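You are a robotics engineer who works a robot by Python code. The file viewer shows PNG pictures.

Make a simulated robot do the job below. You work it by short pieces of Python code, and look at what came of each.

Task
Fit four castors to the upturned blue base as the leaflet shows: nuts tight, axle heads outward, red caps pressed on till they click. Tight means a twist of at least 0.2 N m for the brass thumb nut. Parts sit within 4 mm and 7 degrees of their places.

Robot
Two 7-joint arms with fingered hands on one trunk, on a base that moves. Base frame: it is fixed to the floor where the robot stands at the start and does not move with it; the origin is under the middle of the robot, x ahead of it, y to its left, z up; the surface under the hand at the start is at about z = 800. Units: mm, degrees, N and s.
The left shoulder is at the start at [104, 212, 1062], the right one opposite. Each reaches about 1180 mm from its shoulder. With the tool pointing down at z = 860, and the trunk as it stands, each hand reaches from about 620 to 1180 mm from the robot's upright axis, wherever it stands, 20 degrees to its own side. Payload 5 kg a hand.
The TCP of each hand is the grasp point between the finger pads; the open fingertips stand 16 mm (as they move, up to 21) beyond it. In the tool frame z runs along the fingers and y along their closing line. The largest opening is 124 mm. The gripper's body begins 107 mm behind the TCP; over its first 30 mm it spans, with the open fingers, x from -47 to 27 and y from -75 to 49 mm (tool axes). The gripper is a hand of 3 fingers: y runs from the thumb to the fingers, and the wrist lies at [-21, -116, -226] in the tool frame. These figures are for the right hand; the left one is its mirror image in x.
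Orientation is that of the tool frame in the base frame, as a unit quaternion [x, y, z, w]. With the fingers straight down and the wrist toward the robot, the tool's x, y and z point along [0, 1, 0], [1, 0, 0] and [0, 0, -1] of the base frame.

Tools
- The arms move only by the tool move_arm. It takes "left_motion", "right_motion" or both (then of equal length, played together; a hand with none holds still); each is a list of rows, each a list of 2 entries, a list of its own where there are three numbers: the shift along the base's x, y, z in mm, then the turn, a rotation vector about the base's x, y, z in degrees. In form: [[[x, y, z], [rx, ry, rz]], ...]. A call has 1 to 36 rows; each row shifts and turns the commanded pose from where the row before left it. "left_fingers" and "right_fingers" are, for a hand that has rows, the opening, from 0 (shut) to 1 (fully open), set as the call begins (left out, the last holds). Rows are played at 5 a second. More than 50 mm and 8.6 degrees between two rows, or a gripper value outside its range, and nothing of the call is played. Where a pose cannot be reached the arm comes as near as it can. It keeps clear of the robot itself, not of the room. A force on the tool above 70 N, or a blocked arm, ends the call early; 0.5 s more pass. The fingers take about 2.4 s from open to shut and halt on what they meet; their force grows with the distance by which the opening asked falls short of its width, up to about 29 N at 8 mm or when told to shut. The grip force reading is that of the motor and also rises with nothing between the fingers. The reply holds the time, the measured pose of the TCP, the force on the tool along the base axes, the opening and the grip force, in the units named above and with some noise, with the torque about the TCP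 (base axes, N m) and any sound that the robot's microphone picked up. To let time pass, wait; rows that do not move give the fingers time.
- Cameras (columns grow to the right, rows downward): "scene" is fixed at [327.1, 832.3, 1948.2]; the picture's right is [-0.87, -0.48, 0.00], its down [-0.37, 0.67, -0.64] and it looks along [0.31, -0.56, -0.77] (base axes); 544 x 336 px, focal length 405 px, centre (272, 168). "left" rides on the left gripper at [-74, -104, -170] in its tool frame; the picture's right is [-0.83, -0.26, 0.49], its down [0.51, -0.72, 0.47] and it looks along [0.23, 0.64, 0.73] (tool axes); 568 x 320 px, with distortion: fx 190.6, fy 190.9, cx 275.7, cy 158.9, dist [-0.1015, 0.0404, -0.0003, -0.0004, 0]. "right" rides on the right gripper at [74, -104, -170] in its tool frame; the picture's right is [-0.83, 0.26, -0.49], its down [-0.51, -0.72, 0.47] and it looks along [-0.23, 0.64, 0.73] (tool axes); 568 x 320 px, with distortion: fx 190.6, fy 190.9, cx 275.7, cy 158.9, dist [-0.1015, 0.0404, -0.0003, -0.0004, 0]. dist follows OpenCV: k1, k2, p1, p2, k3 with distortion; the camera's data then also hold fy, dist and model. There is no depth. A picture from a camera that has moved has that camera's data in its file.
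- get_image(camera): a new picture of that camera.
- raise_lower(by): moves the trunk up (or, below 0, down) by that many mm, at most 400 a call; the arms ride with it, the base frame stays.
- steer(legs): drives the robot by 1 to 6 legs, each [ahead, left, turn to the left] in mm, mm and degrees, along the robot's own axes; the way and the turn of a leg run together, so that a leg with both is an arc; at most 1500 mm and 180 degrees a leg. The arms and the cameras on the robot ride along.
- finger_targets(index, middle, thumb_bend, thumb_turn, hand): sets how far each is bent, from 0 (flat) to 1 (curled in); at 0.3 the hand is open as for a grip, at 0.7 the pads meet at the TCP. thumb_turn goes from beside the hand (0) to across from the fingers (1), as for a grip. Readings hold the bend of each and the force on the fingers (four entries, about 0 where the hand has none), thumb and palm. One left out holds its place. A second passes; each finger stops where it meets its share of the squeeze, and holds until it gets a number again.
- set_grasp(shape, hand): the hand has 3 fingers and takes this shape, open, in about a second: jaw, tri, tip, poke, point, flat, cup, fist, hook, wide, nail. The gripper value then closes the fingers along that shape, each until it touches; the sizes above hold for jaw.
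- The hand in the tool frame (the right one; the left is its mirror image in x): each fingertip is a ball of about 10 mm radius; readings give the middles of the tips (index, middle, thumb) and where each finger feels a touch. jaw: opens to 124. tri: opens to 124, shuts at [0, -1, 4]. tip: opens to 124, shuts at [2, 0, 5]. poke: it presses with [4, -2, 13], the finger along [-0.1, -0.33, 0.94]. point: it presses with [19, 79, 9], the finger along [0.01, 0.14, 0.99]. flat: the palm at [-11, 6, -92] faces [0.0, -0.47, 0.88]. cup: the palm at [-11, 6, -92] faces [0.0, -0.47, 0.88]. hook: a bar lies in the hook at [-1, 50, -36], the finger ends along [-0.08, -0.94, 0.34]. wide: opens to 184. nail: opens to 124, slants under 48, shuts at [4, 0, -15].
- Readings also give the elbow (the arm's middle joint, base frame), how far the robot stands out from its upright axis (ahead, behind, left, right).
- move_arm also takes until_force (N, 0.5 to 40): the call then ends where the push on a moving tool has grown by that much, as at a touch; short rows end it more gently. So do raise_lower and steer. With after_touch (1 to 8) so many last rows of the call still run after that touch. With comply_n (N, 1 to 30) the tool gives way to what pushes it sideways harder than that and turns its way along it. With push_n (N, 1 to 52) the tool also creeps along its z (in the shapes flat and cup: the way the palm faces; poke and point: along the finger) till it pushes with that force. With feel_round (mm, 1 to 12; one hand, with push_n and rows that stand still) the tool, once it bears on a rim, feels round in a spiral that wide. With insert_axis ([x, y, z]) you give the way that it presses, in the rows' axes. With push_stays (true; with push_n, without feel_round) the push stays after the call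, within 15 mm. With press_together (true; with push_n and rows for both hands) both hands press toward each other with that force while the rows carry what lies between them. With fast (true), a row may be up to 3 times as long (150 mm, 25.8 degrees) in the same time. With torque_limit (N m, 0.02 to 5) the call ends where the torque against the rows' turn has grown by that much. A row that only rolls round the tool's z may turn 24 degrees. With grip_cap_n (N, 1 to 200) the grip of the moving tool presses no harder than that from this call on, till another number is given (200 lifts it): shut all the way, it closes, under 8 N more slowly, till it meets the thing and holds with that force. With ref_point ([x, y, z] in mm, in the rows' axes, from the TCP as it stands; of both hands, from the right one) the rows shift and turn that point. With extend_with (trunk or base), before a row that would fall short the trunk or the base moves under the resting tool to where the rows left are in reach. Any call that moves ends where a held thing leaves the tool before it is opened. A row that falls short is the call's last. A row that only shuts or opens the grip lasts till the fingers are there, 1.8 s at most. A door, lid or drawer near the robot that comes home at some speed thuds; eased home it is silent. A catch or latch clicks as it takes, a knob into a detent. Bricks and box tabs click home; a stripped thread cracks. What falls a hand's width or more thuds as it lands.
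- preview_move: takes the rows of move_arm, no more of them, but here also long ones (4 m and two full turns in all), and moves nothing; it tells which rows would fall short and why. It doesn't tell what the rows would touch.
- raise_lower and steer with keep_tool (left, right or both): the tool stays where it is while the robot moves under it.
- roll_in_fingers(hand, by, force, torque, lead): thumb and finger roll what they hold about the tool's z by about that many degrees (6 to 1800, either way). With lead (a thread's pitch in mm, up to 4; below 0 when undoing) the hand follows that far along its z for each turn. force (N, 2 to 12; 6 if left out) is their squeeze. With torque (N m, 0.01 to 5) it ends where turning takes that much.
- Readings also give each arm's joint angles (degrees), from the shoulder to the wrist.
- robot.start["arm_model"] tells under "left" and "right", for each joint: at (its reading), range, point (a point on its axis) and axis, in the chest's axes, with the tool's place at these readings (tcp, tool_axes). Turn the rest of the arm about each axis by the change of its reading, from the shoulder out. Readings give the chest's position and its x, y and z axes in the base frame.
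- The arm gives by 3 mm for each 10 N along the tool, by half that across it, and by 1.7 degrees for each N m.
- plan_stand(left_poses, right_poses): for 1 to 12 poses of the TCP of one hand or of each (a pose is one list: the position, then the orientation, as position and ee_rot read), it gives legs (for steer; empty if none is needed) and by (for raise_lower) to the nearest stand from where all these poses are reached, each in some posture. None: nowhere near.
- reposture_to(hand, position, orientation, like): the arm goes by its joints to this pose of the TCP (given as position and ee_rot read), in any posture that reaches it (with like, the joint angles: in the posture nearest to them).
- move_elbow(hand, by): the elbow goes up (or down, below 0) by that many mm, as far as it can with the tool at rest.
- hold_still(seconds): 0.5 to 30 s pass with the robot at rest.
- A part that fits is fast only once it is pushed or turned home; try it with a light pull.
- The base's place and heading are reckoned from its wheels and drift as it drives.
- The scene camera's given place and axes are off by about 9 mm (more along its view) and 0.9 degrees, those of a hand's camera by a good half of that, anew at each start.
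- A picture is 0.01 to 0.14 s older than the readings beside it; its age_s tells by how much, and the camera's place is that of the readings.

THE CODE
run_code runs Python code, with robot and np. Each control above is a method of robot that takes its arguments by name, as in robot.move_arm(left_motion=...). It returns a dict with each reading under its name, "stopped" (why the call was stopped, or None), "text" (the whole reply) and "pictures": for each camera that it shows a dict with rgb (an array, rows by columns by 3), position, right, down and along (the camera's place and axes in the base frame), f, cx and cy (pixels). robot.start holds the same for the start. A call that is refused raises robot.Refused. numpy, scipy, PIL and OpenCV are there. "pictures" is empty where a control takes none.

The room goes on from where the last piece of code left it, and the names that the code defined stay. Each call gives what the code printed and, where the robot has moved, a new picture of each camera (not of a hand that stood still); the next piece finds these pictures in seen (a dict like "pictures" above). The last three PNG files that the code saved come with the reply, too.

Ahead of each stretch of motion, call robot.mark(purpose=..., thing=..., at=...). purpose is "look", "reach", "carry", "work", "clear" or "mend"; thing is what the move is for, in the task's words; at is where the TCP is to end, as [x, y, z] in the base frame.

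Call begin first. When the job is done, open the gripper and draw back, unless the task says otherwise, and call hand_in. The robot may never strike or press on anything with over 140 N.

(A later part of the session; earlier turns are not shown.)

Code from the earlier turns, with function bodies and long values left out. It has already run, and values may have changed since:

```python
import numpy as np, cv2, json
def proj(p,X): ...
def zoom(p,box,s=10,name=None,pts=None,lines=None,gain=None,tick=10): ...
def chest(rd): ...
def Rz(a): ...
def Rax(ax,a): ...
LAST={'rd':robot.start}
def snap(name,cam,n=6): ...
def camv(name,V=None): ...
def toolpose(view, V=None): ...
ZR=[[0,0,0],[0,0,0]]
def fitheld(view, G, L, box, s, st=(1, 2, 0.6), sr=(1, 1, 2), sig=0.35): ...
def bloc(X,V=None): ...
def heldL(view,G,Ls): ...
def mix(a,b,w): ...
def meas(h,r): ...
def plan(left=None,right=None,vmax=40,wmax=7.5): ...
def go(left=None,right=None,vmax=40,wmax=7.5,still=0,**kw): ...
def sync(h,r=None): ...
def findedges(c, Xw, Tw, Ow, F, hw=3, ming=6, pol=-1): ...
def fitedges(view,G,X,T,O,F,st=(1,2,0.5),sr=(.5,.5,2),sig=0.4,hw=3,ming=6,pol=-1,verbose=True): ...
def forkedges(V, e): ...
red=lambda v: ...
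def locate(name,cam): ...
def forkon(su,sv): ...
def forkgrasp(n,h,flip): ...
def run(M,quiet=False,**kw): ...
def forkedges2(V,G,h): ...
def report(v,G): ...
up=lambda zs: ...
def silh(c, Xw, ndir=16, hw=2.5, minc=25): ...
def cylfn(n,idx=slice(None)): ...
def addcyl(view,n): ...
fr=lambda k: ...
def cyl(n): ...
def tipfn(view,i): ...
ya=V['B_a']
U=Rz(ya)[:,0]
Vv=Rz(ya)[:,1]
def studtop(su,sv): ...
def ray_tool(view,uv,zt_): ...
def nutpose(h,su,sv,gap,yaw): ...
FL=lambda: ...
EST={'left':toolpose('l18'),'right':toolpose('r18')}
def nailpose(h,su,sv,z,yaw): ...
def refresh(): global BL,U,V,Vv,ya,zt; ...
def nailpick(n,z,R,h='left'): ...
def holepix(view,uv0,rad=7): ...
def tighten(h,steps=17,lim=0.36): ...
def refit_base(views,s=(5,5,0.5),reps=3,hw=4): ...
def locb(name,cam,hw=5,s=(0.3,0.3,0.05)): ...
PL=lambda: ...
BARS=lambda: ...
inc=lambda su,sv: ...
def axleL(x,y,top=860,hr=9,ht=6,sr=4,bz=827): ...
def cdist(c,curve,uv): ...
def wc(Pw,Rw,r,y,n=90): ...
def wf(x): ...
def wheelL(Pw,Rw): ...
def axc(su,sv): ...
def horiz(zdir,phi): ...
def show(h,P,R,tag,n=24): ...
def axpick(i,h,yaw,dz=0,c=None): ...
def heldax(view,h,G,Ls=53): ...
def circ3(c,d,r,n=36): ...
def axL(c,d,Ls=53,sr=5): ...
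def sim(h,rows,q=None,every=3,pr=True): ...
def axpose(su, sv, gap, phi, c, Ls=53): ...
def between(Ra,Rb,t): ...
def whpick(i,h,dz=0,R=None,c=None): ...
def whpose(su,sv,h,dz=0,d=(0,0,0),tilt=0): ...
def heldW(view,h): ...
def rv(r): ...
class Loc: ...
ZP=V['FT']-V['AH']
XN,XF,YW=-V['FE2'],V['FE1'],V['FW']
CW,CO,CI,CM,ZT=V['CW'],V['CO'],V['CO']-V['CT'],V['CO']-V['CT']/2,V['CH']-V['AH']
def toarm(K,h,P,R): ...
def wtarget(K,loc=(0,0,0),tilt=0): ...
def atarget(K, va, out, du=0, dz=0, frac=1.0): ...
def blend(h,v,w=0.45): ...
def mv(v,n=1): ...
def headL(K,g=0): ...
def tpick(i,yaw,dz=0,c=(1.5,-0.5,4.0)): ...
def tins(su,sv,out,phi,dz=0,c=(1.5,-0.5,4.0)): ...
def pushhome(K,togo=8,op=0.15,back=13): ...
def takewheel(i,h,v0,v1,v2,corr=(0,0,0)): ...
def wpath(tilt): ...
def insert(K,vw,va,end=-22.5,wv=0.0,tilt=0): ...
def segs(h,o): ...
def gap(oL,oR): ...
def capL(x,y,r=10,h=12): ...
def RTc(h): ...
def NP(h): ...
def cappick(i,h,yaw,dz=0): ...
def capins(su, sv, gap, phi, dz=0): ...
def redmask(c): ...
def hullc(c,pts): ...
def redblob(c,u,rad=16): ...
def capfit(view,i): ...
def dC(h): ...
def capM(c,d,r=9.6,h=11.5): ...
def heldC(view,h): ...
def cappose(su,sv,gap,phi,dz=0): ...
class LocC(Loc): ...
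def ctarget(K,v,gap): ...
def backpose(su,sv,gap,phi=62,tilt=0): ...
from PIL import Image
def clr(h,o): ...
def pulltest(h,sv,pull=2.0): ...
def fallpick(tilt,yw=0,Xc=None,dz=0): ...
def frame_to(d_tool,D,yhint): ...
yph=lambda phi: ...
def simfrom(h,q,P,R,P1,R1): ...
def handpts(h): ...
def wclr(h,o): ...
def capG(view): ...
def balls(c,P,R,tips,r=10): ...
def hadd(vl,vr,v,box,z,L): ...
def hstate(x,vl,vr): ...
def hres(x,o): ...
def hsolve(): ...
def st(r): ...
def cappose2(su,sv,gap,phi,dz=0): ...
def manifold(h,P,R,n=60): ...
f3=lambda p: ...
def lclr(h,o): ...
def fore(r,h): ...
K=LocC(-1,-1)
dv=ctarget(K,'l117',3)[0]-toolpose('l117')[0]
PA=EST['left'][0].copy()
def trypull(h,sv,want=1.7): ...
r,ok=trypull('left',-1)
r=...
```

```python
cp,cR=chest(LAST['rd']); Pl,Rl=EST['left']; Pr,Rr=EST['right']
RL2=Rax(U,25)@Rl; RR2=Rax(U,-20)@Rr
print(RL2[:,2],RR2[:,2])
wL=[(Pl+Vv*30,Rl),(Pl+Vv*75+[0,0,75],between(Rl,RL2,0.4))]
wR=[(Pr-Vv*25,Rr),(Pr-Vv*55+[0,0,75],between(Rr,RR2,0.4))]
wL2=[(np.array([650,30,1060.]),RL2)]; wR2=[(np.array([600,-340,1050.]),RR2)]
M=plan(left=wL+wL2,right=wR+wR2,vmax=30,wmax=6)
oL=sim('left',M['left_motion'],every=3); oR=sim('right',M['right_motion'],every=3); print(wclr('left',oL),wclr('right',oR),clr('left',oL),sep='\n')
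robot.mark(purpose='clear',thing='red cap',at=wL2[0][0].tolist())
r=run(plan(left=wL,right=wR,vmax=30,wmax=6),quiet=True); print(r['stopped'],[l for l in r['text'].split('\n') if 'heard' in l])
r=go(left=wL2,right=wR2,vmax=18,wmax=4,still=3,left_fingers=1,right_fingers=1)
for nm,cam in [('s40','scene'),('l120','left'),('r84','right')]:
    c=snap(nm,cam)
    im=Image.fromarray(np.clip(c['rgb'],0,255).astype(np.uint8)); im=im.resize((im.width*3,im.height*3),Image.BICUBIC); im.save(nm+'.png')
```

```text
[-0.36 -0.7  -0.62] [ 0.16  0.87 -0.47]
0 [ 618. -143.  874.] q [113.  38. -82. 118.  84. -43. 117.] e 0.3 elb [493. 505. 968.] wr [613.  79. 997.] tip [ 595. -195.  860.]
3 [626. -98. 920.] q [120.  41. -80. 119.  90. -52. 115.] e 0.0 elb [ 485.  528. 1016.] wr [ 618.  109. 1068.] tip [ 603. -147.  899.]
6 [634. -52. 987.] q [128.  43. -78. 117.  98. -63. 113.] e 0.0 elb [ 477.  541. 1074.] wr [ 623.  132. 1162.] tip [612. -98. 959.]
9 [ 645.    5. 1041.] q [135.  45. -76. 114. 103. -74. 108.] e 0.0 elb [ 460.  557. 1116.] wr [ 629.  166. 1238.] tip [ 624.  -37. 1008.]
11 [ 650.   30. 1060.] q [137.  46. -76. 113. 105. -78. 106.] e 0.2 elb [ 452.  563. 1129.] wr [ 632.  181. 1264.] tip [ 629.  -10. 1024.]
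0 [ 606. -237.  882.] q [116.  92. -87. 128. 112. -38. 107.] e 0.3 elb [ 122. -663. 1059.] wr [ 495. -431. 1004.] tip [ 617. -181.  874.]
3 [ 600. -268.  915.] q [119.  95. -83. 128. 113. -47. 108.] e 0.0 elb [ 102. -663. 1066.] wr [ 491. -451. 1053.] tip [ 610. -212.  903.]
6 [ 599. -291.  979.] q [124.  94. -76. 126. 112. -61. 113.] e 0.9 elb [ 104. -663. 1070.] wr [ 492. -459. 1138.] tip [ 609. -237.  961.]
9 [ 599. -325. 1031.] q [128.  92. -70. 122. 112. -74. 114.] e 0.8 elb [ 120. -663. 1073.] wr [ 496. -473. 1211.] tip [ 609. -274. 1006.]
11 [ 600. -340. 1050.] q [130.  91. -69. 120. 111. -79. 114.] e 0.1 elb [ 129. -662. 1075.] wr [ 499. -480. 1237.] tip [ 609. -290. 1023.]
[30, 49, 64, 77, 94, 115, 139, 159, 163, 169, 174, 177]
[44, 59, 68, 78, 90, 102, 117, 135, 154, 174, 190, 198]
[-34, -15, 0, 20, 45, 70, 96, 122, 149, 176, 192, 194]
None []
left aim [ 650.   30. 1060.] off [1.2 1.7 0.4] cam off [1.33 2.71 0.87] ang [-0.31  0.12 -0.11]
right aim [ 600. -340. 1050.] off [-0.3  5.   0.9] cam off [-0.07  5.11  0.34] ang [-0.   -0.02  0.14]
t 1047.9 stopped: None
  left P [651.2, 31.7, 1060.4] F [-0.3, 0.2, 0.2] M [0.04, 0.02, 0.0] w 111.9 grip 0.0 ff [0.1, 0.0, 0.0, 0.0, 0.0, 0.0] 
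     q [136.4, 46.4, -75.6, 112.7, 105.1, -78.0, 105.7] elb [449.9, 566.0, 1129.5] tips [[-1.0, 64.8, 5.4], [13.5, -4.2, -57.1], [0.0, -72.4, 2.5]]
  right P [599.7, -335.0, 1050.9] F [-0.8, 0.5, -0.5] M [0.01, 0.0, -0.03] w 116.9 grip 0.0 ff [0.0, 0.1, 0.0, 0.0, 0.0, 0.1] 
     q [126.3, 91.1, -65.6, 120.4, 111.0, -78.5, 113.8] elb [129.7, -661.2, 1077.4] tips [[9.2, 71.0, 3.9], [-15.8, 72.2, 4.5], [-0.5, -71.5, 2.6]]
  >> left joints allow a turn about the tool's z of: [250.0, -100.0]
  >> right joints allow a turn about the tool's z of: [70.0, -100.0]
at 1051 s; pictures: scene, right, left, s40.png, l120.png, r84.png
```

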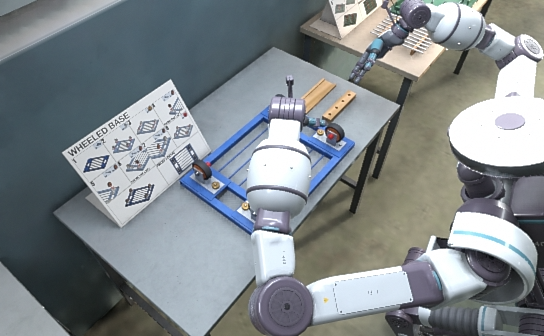

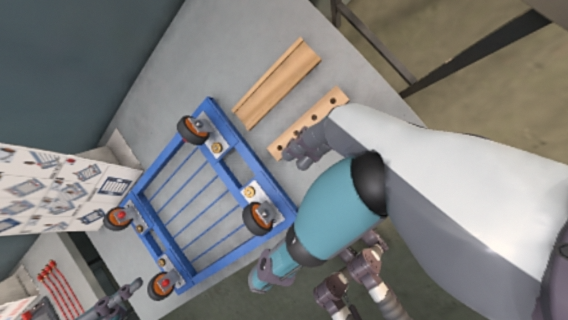

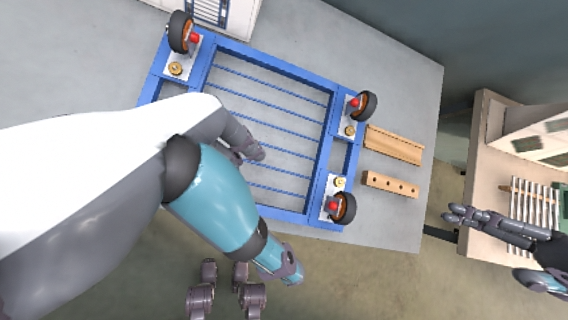

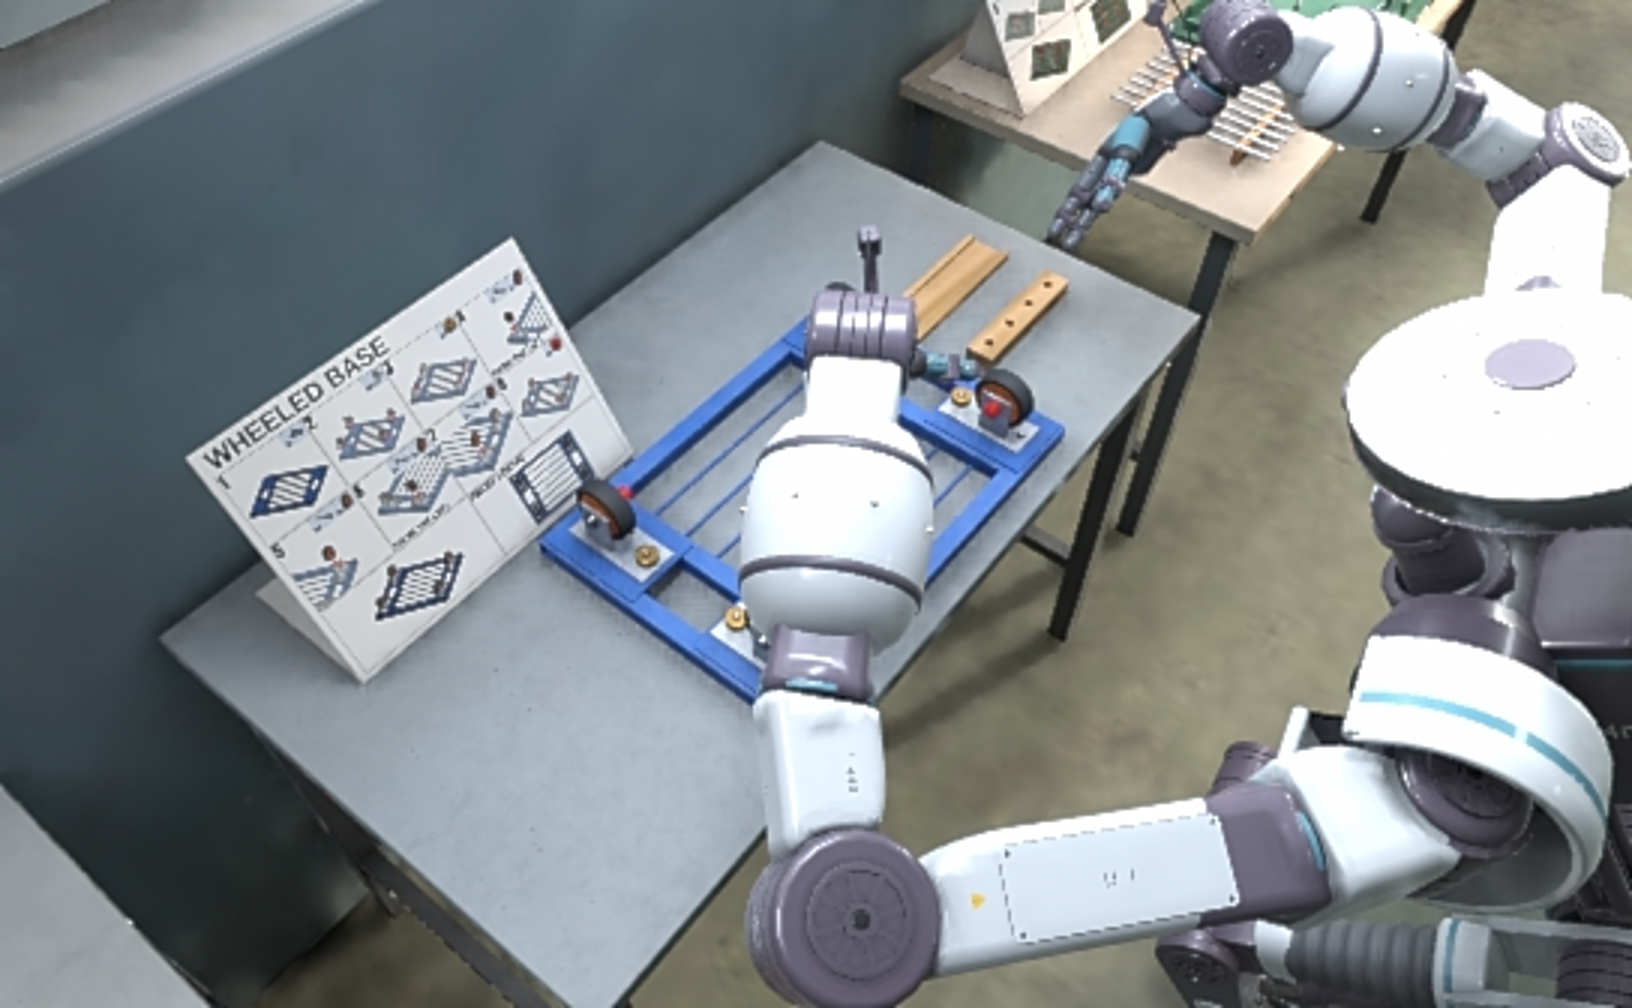

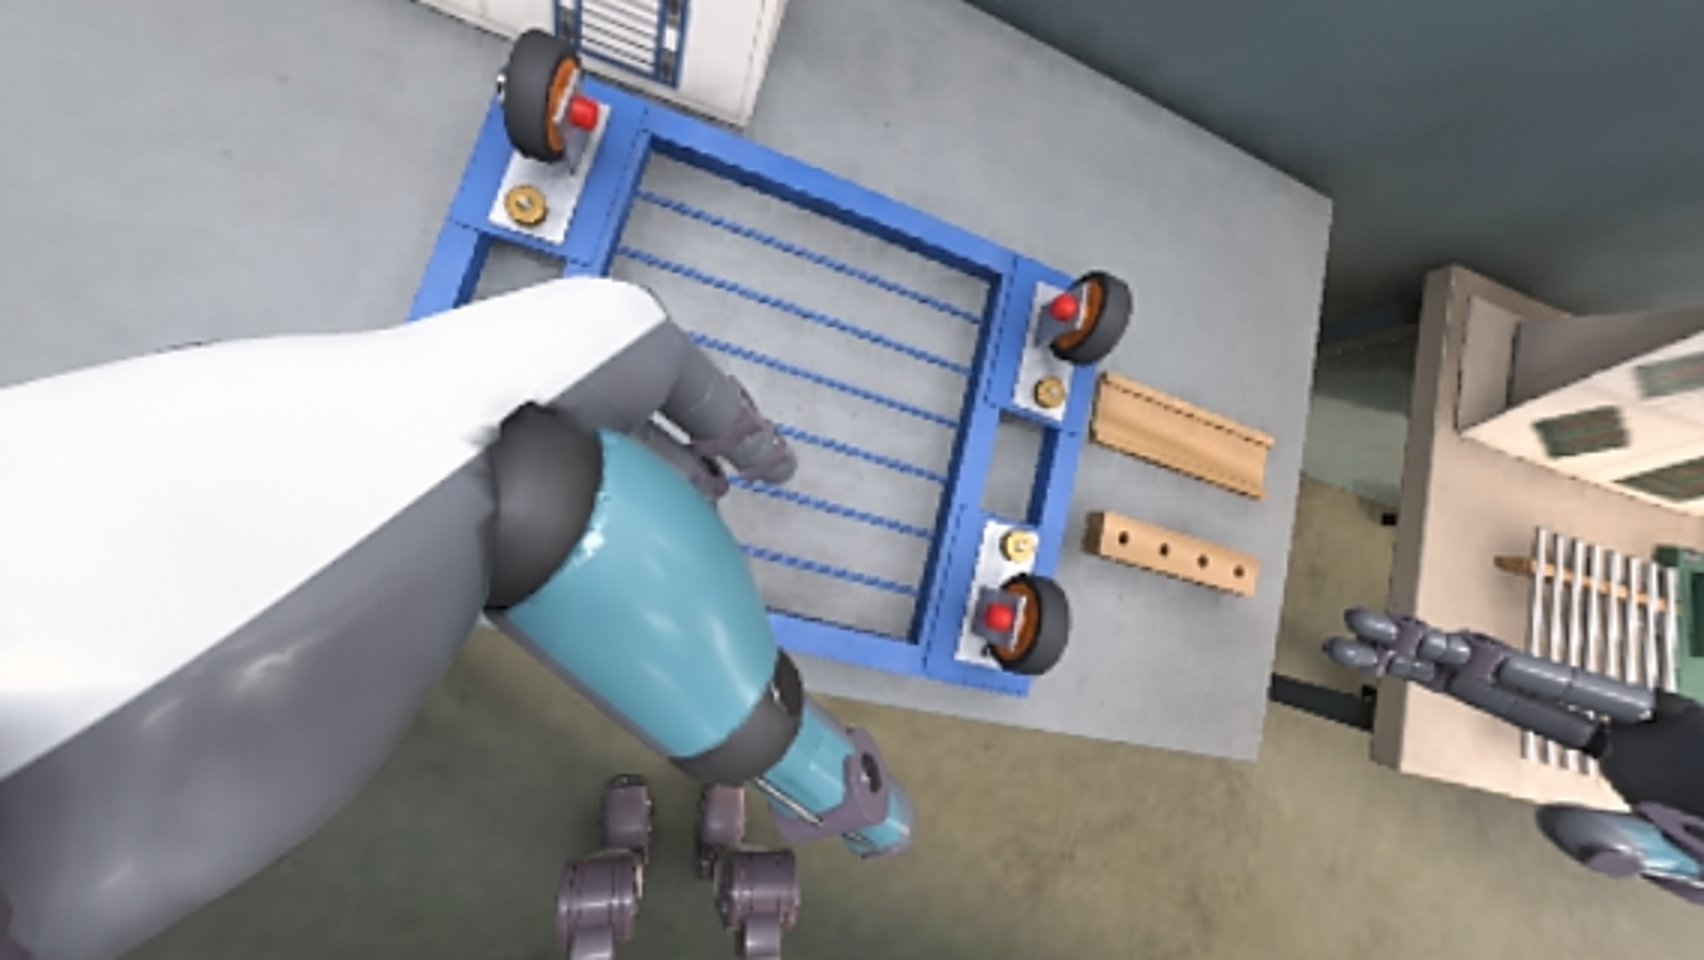

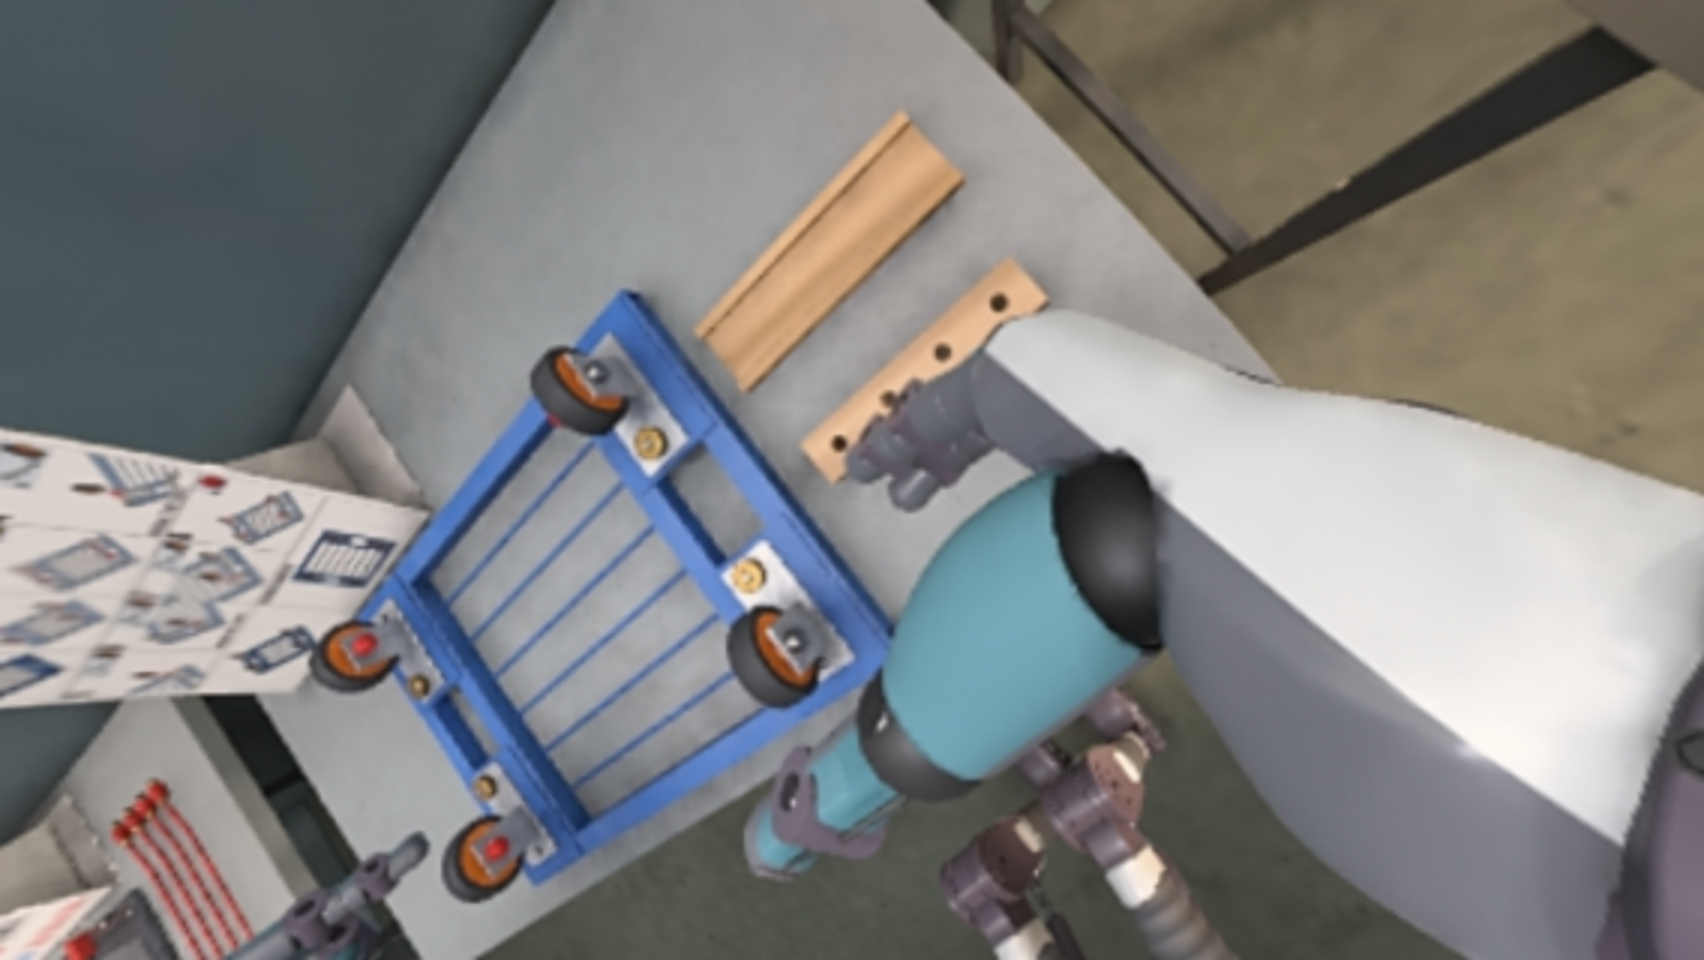

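```python
tiles=[]
for v,su,sv in (('l120',1,1),('l120',1,-1),('l120',-1,-1),('r84',-1,1),('r84',1,1),('r84',-1,-1)):
    K=Loc(su,sv); c=camv(v); u=proj(c,axc(su,sv)); L=K.lines()+capM(K.F([0,-CO-1.5,-0.6]),sv*Vv,r=9.6)+headL(K)
    tiles.append(zoom(c,(round(u[0])-26,round(u[1])-26,round(u[0])+26,round(u[1])+26),11,lines=[proj(c,l) for l in L],tick=0))
Image.fromarray(np.vstack([np.hstack(tiles[:3]),np.hstack(tiles[3:])])).save('a.png')
s0=robot.start['pictures']['scene']['rgb']; s1=np.clip(camv('s40')['rgb'],0,255).astype(np.uint8)
Image.fromarray(np.hstack([s0[:300,40:440],s1[:300,40:440]])).resize((1920,720),Image.BICUBIC).save('b.png')
```

```text
at 1051 s; pictures: a.png, b.png
```

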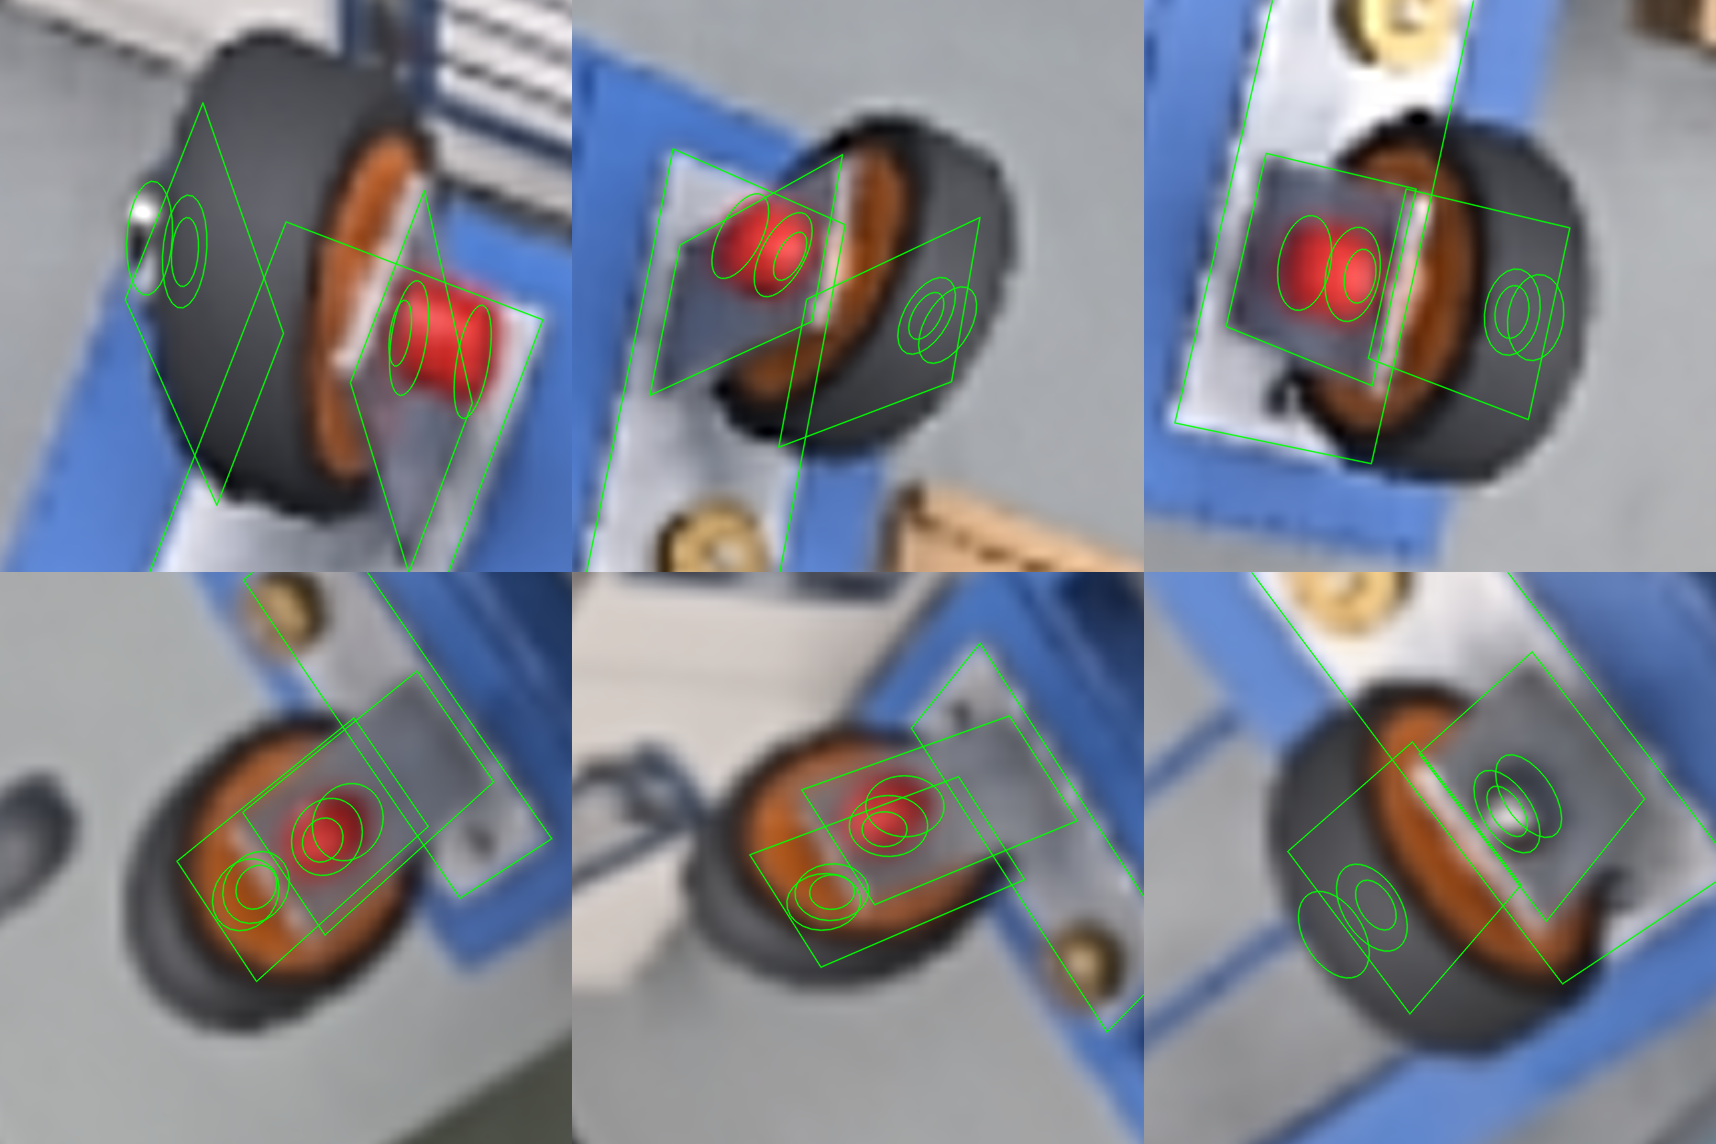

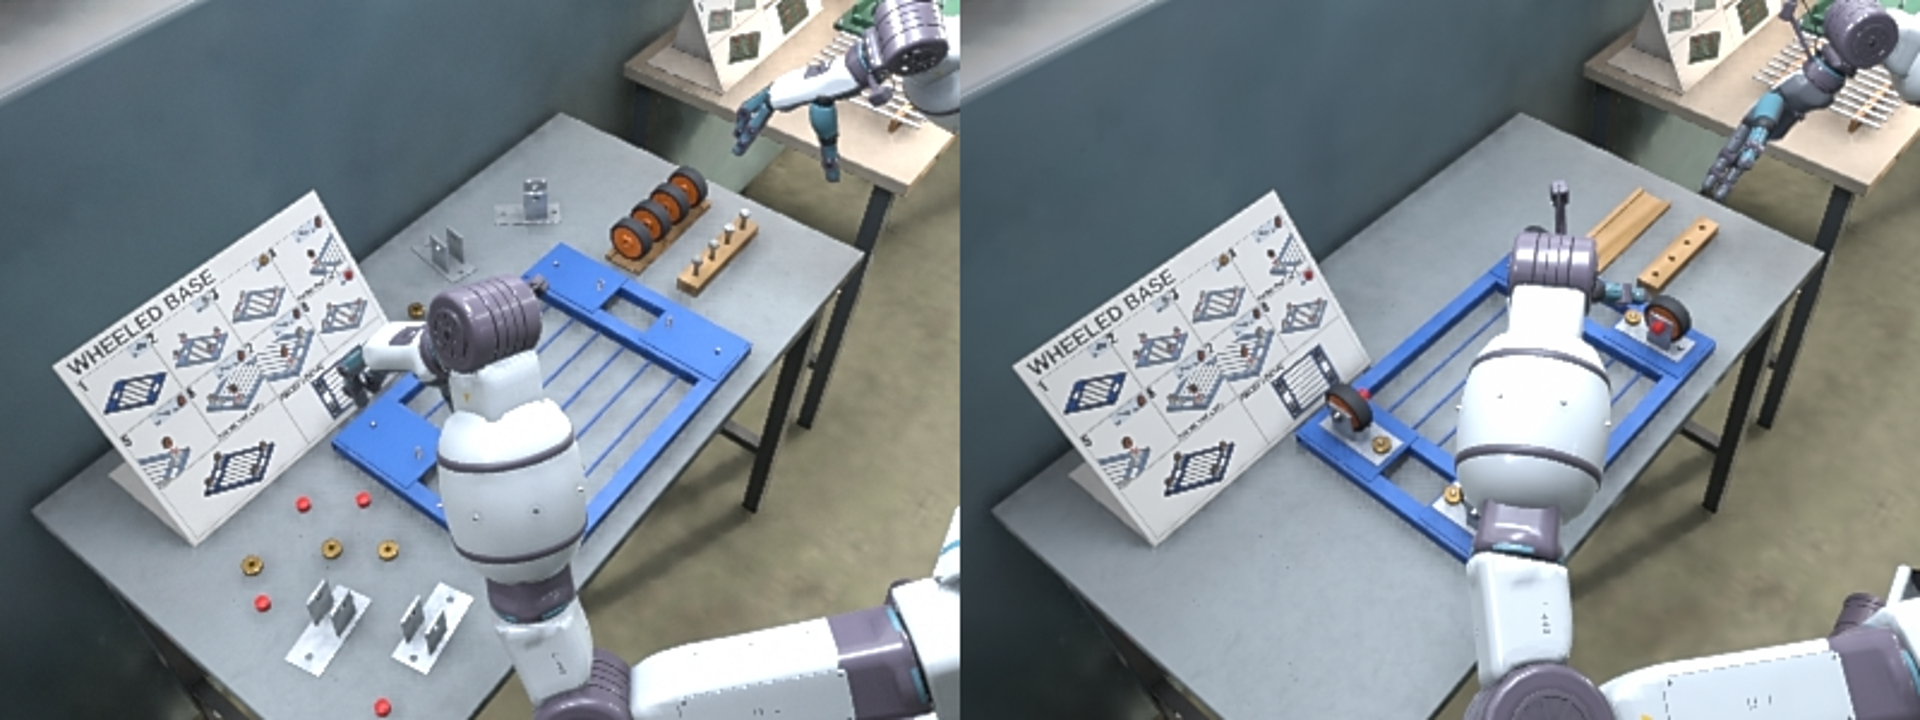

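Request:
hand_in()

```text
Handed in.
```

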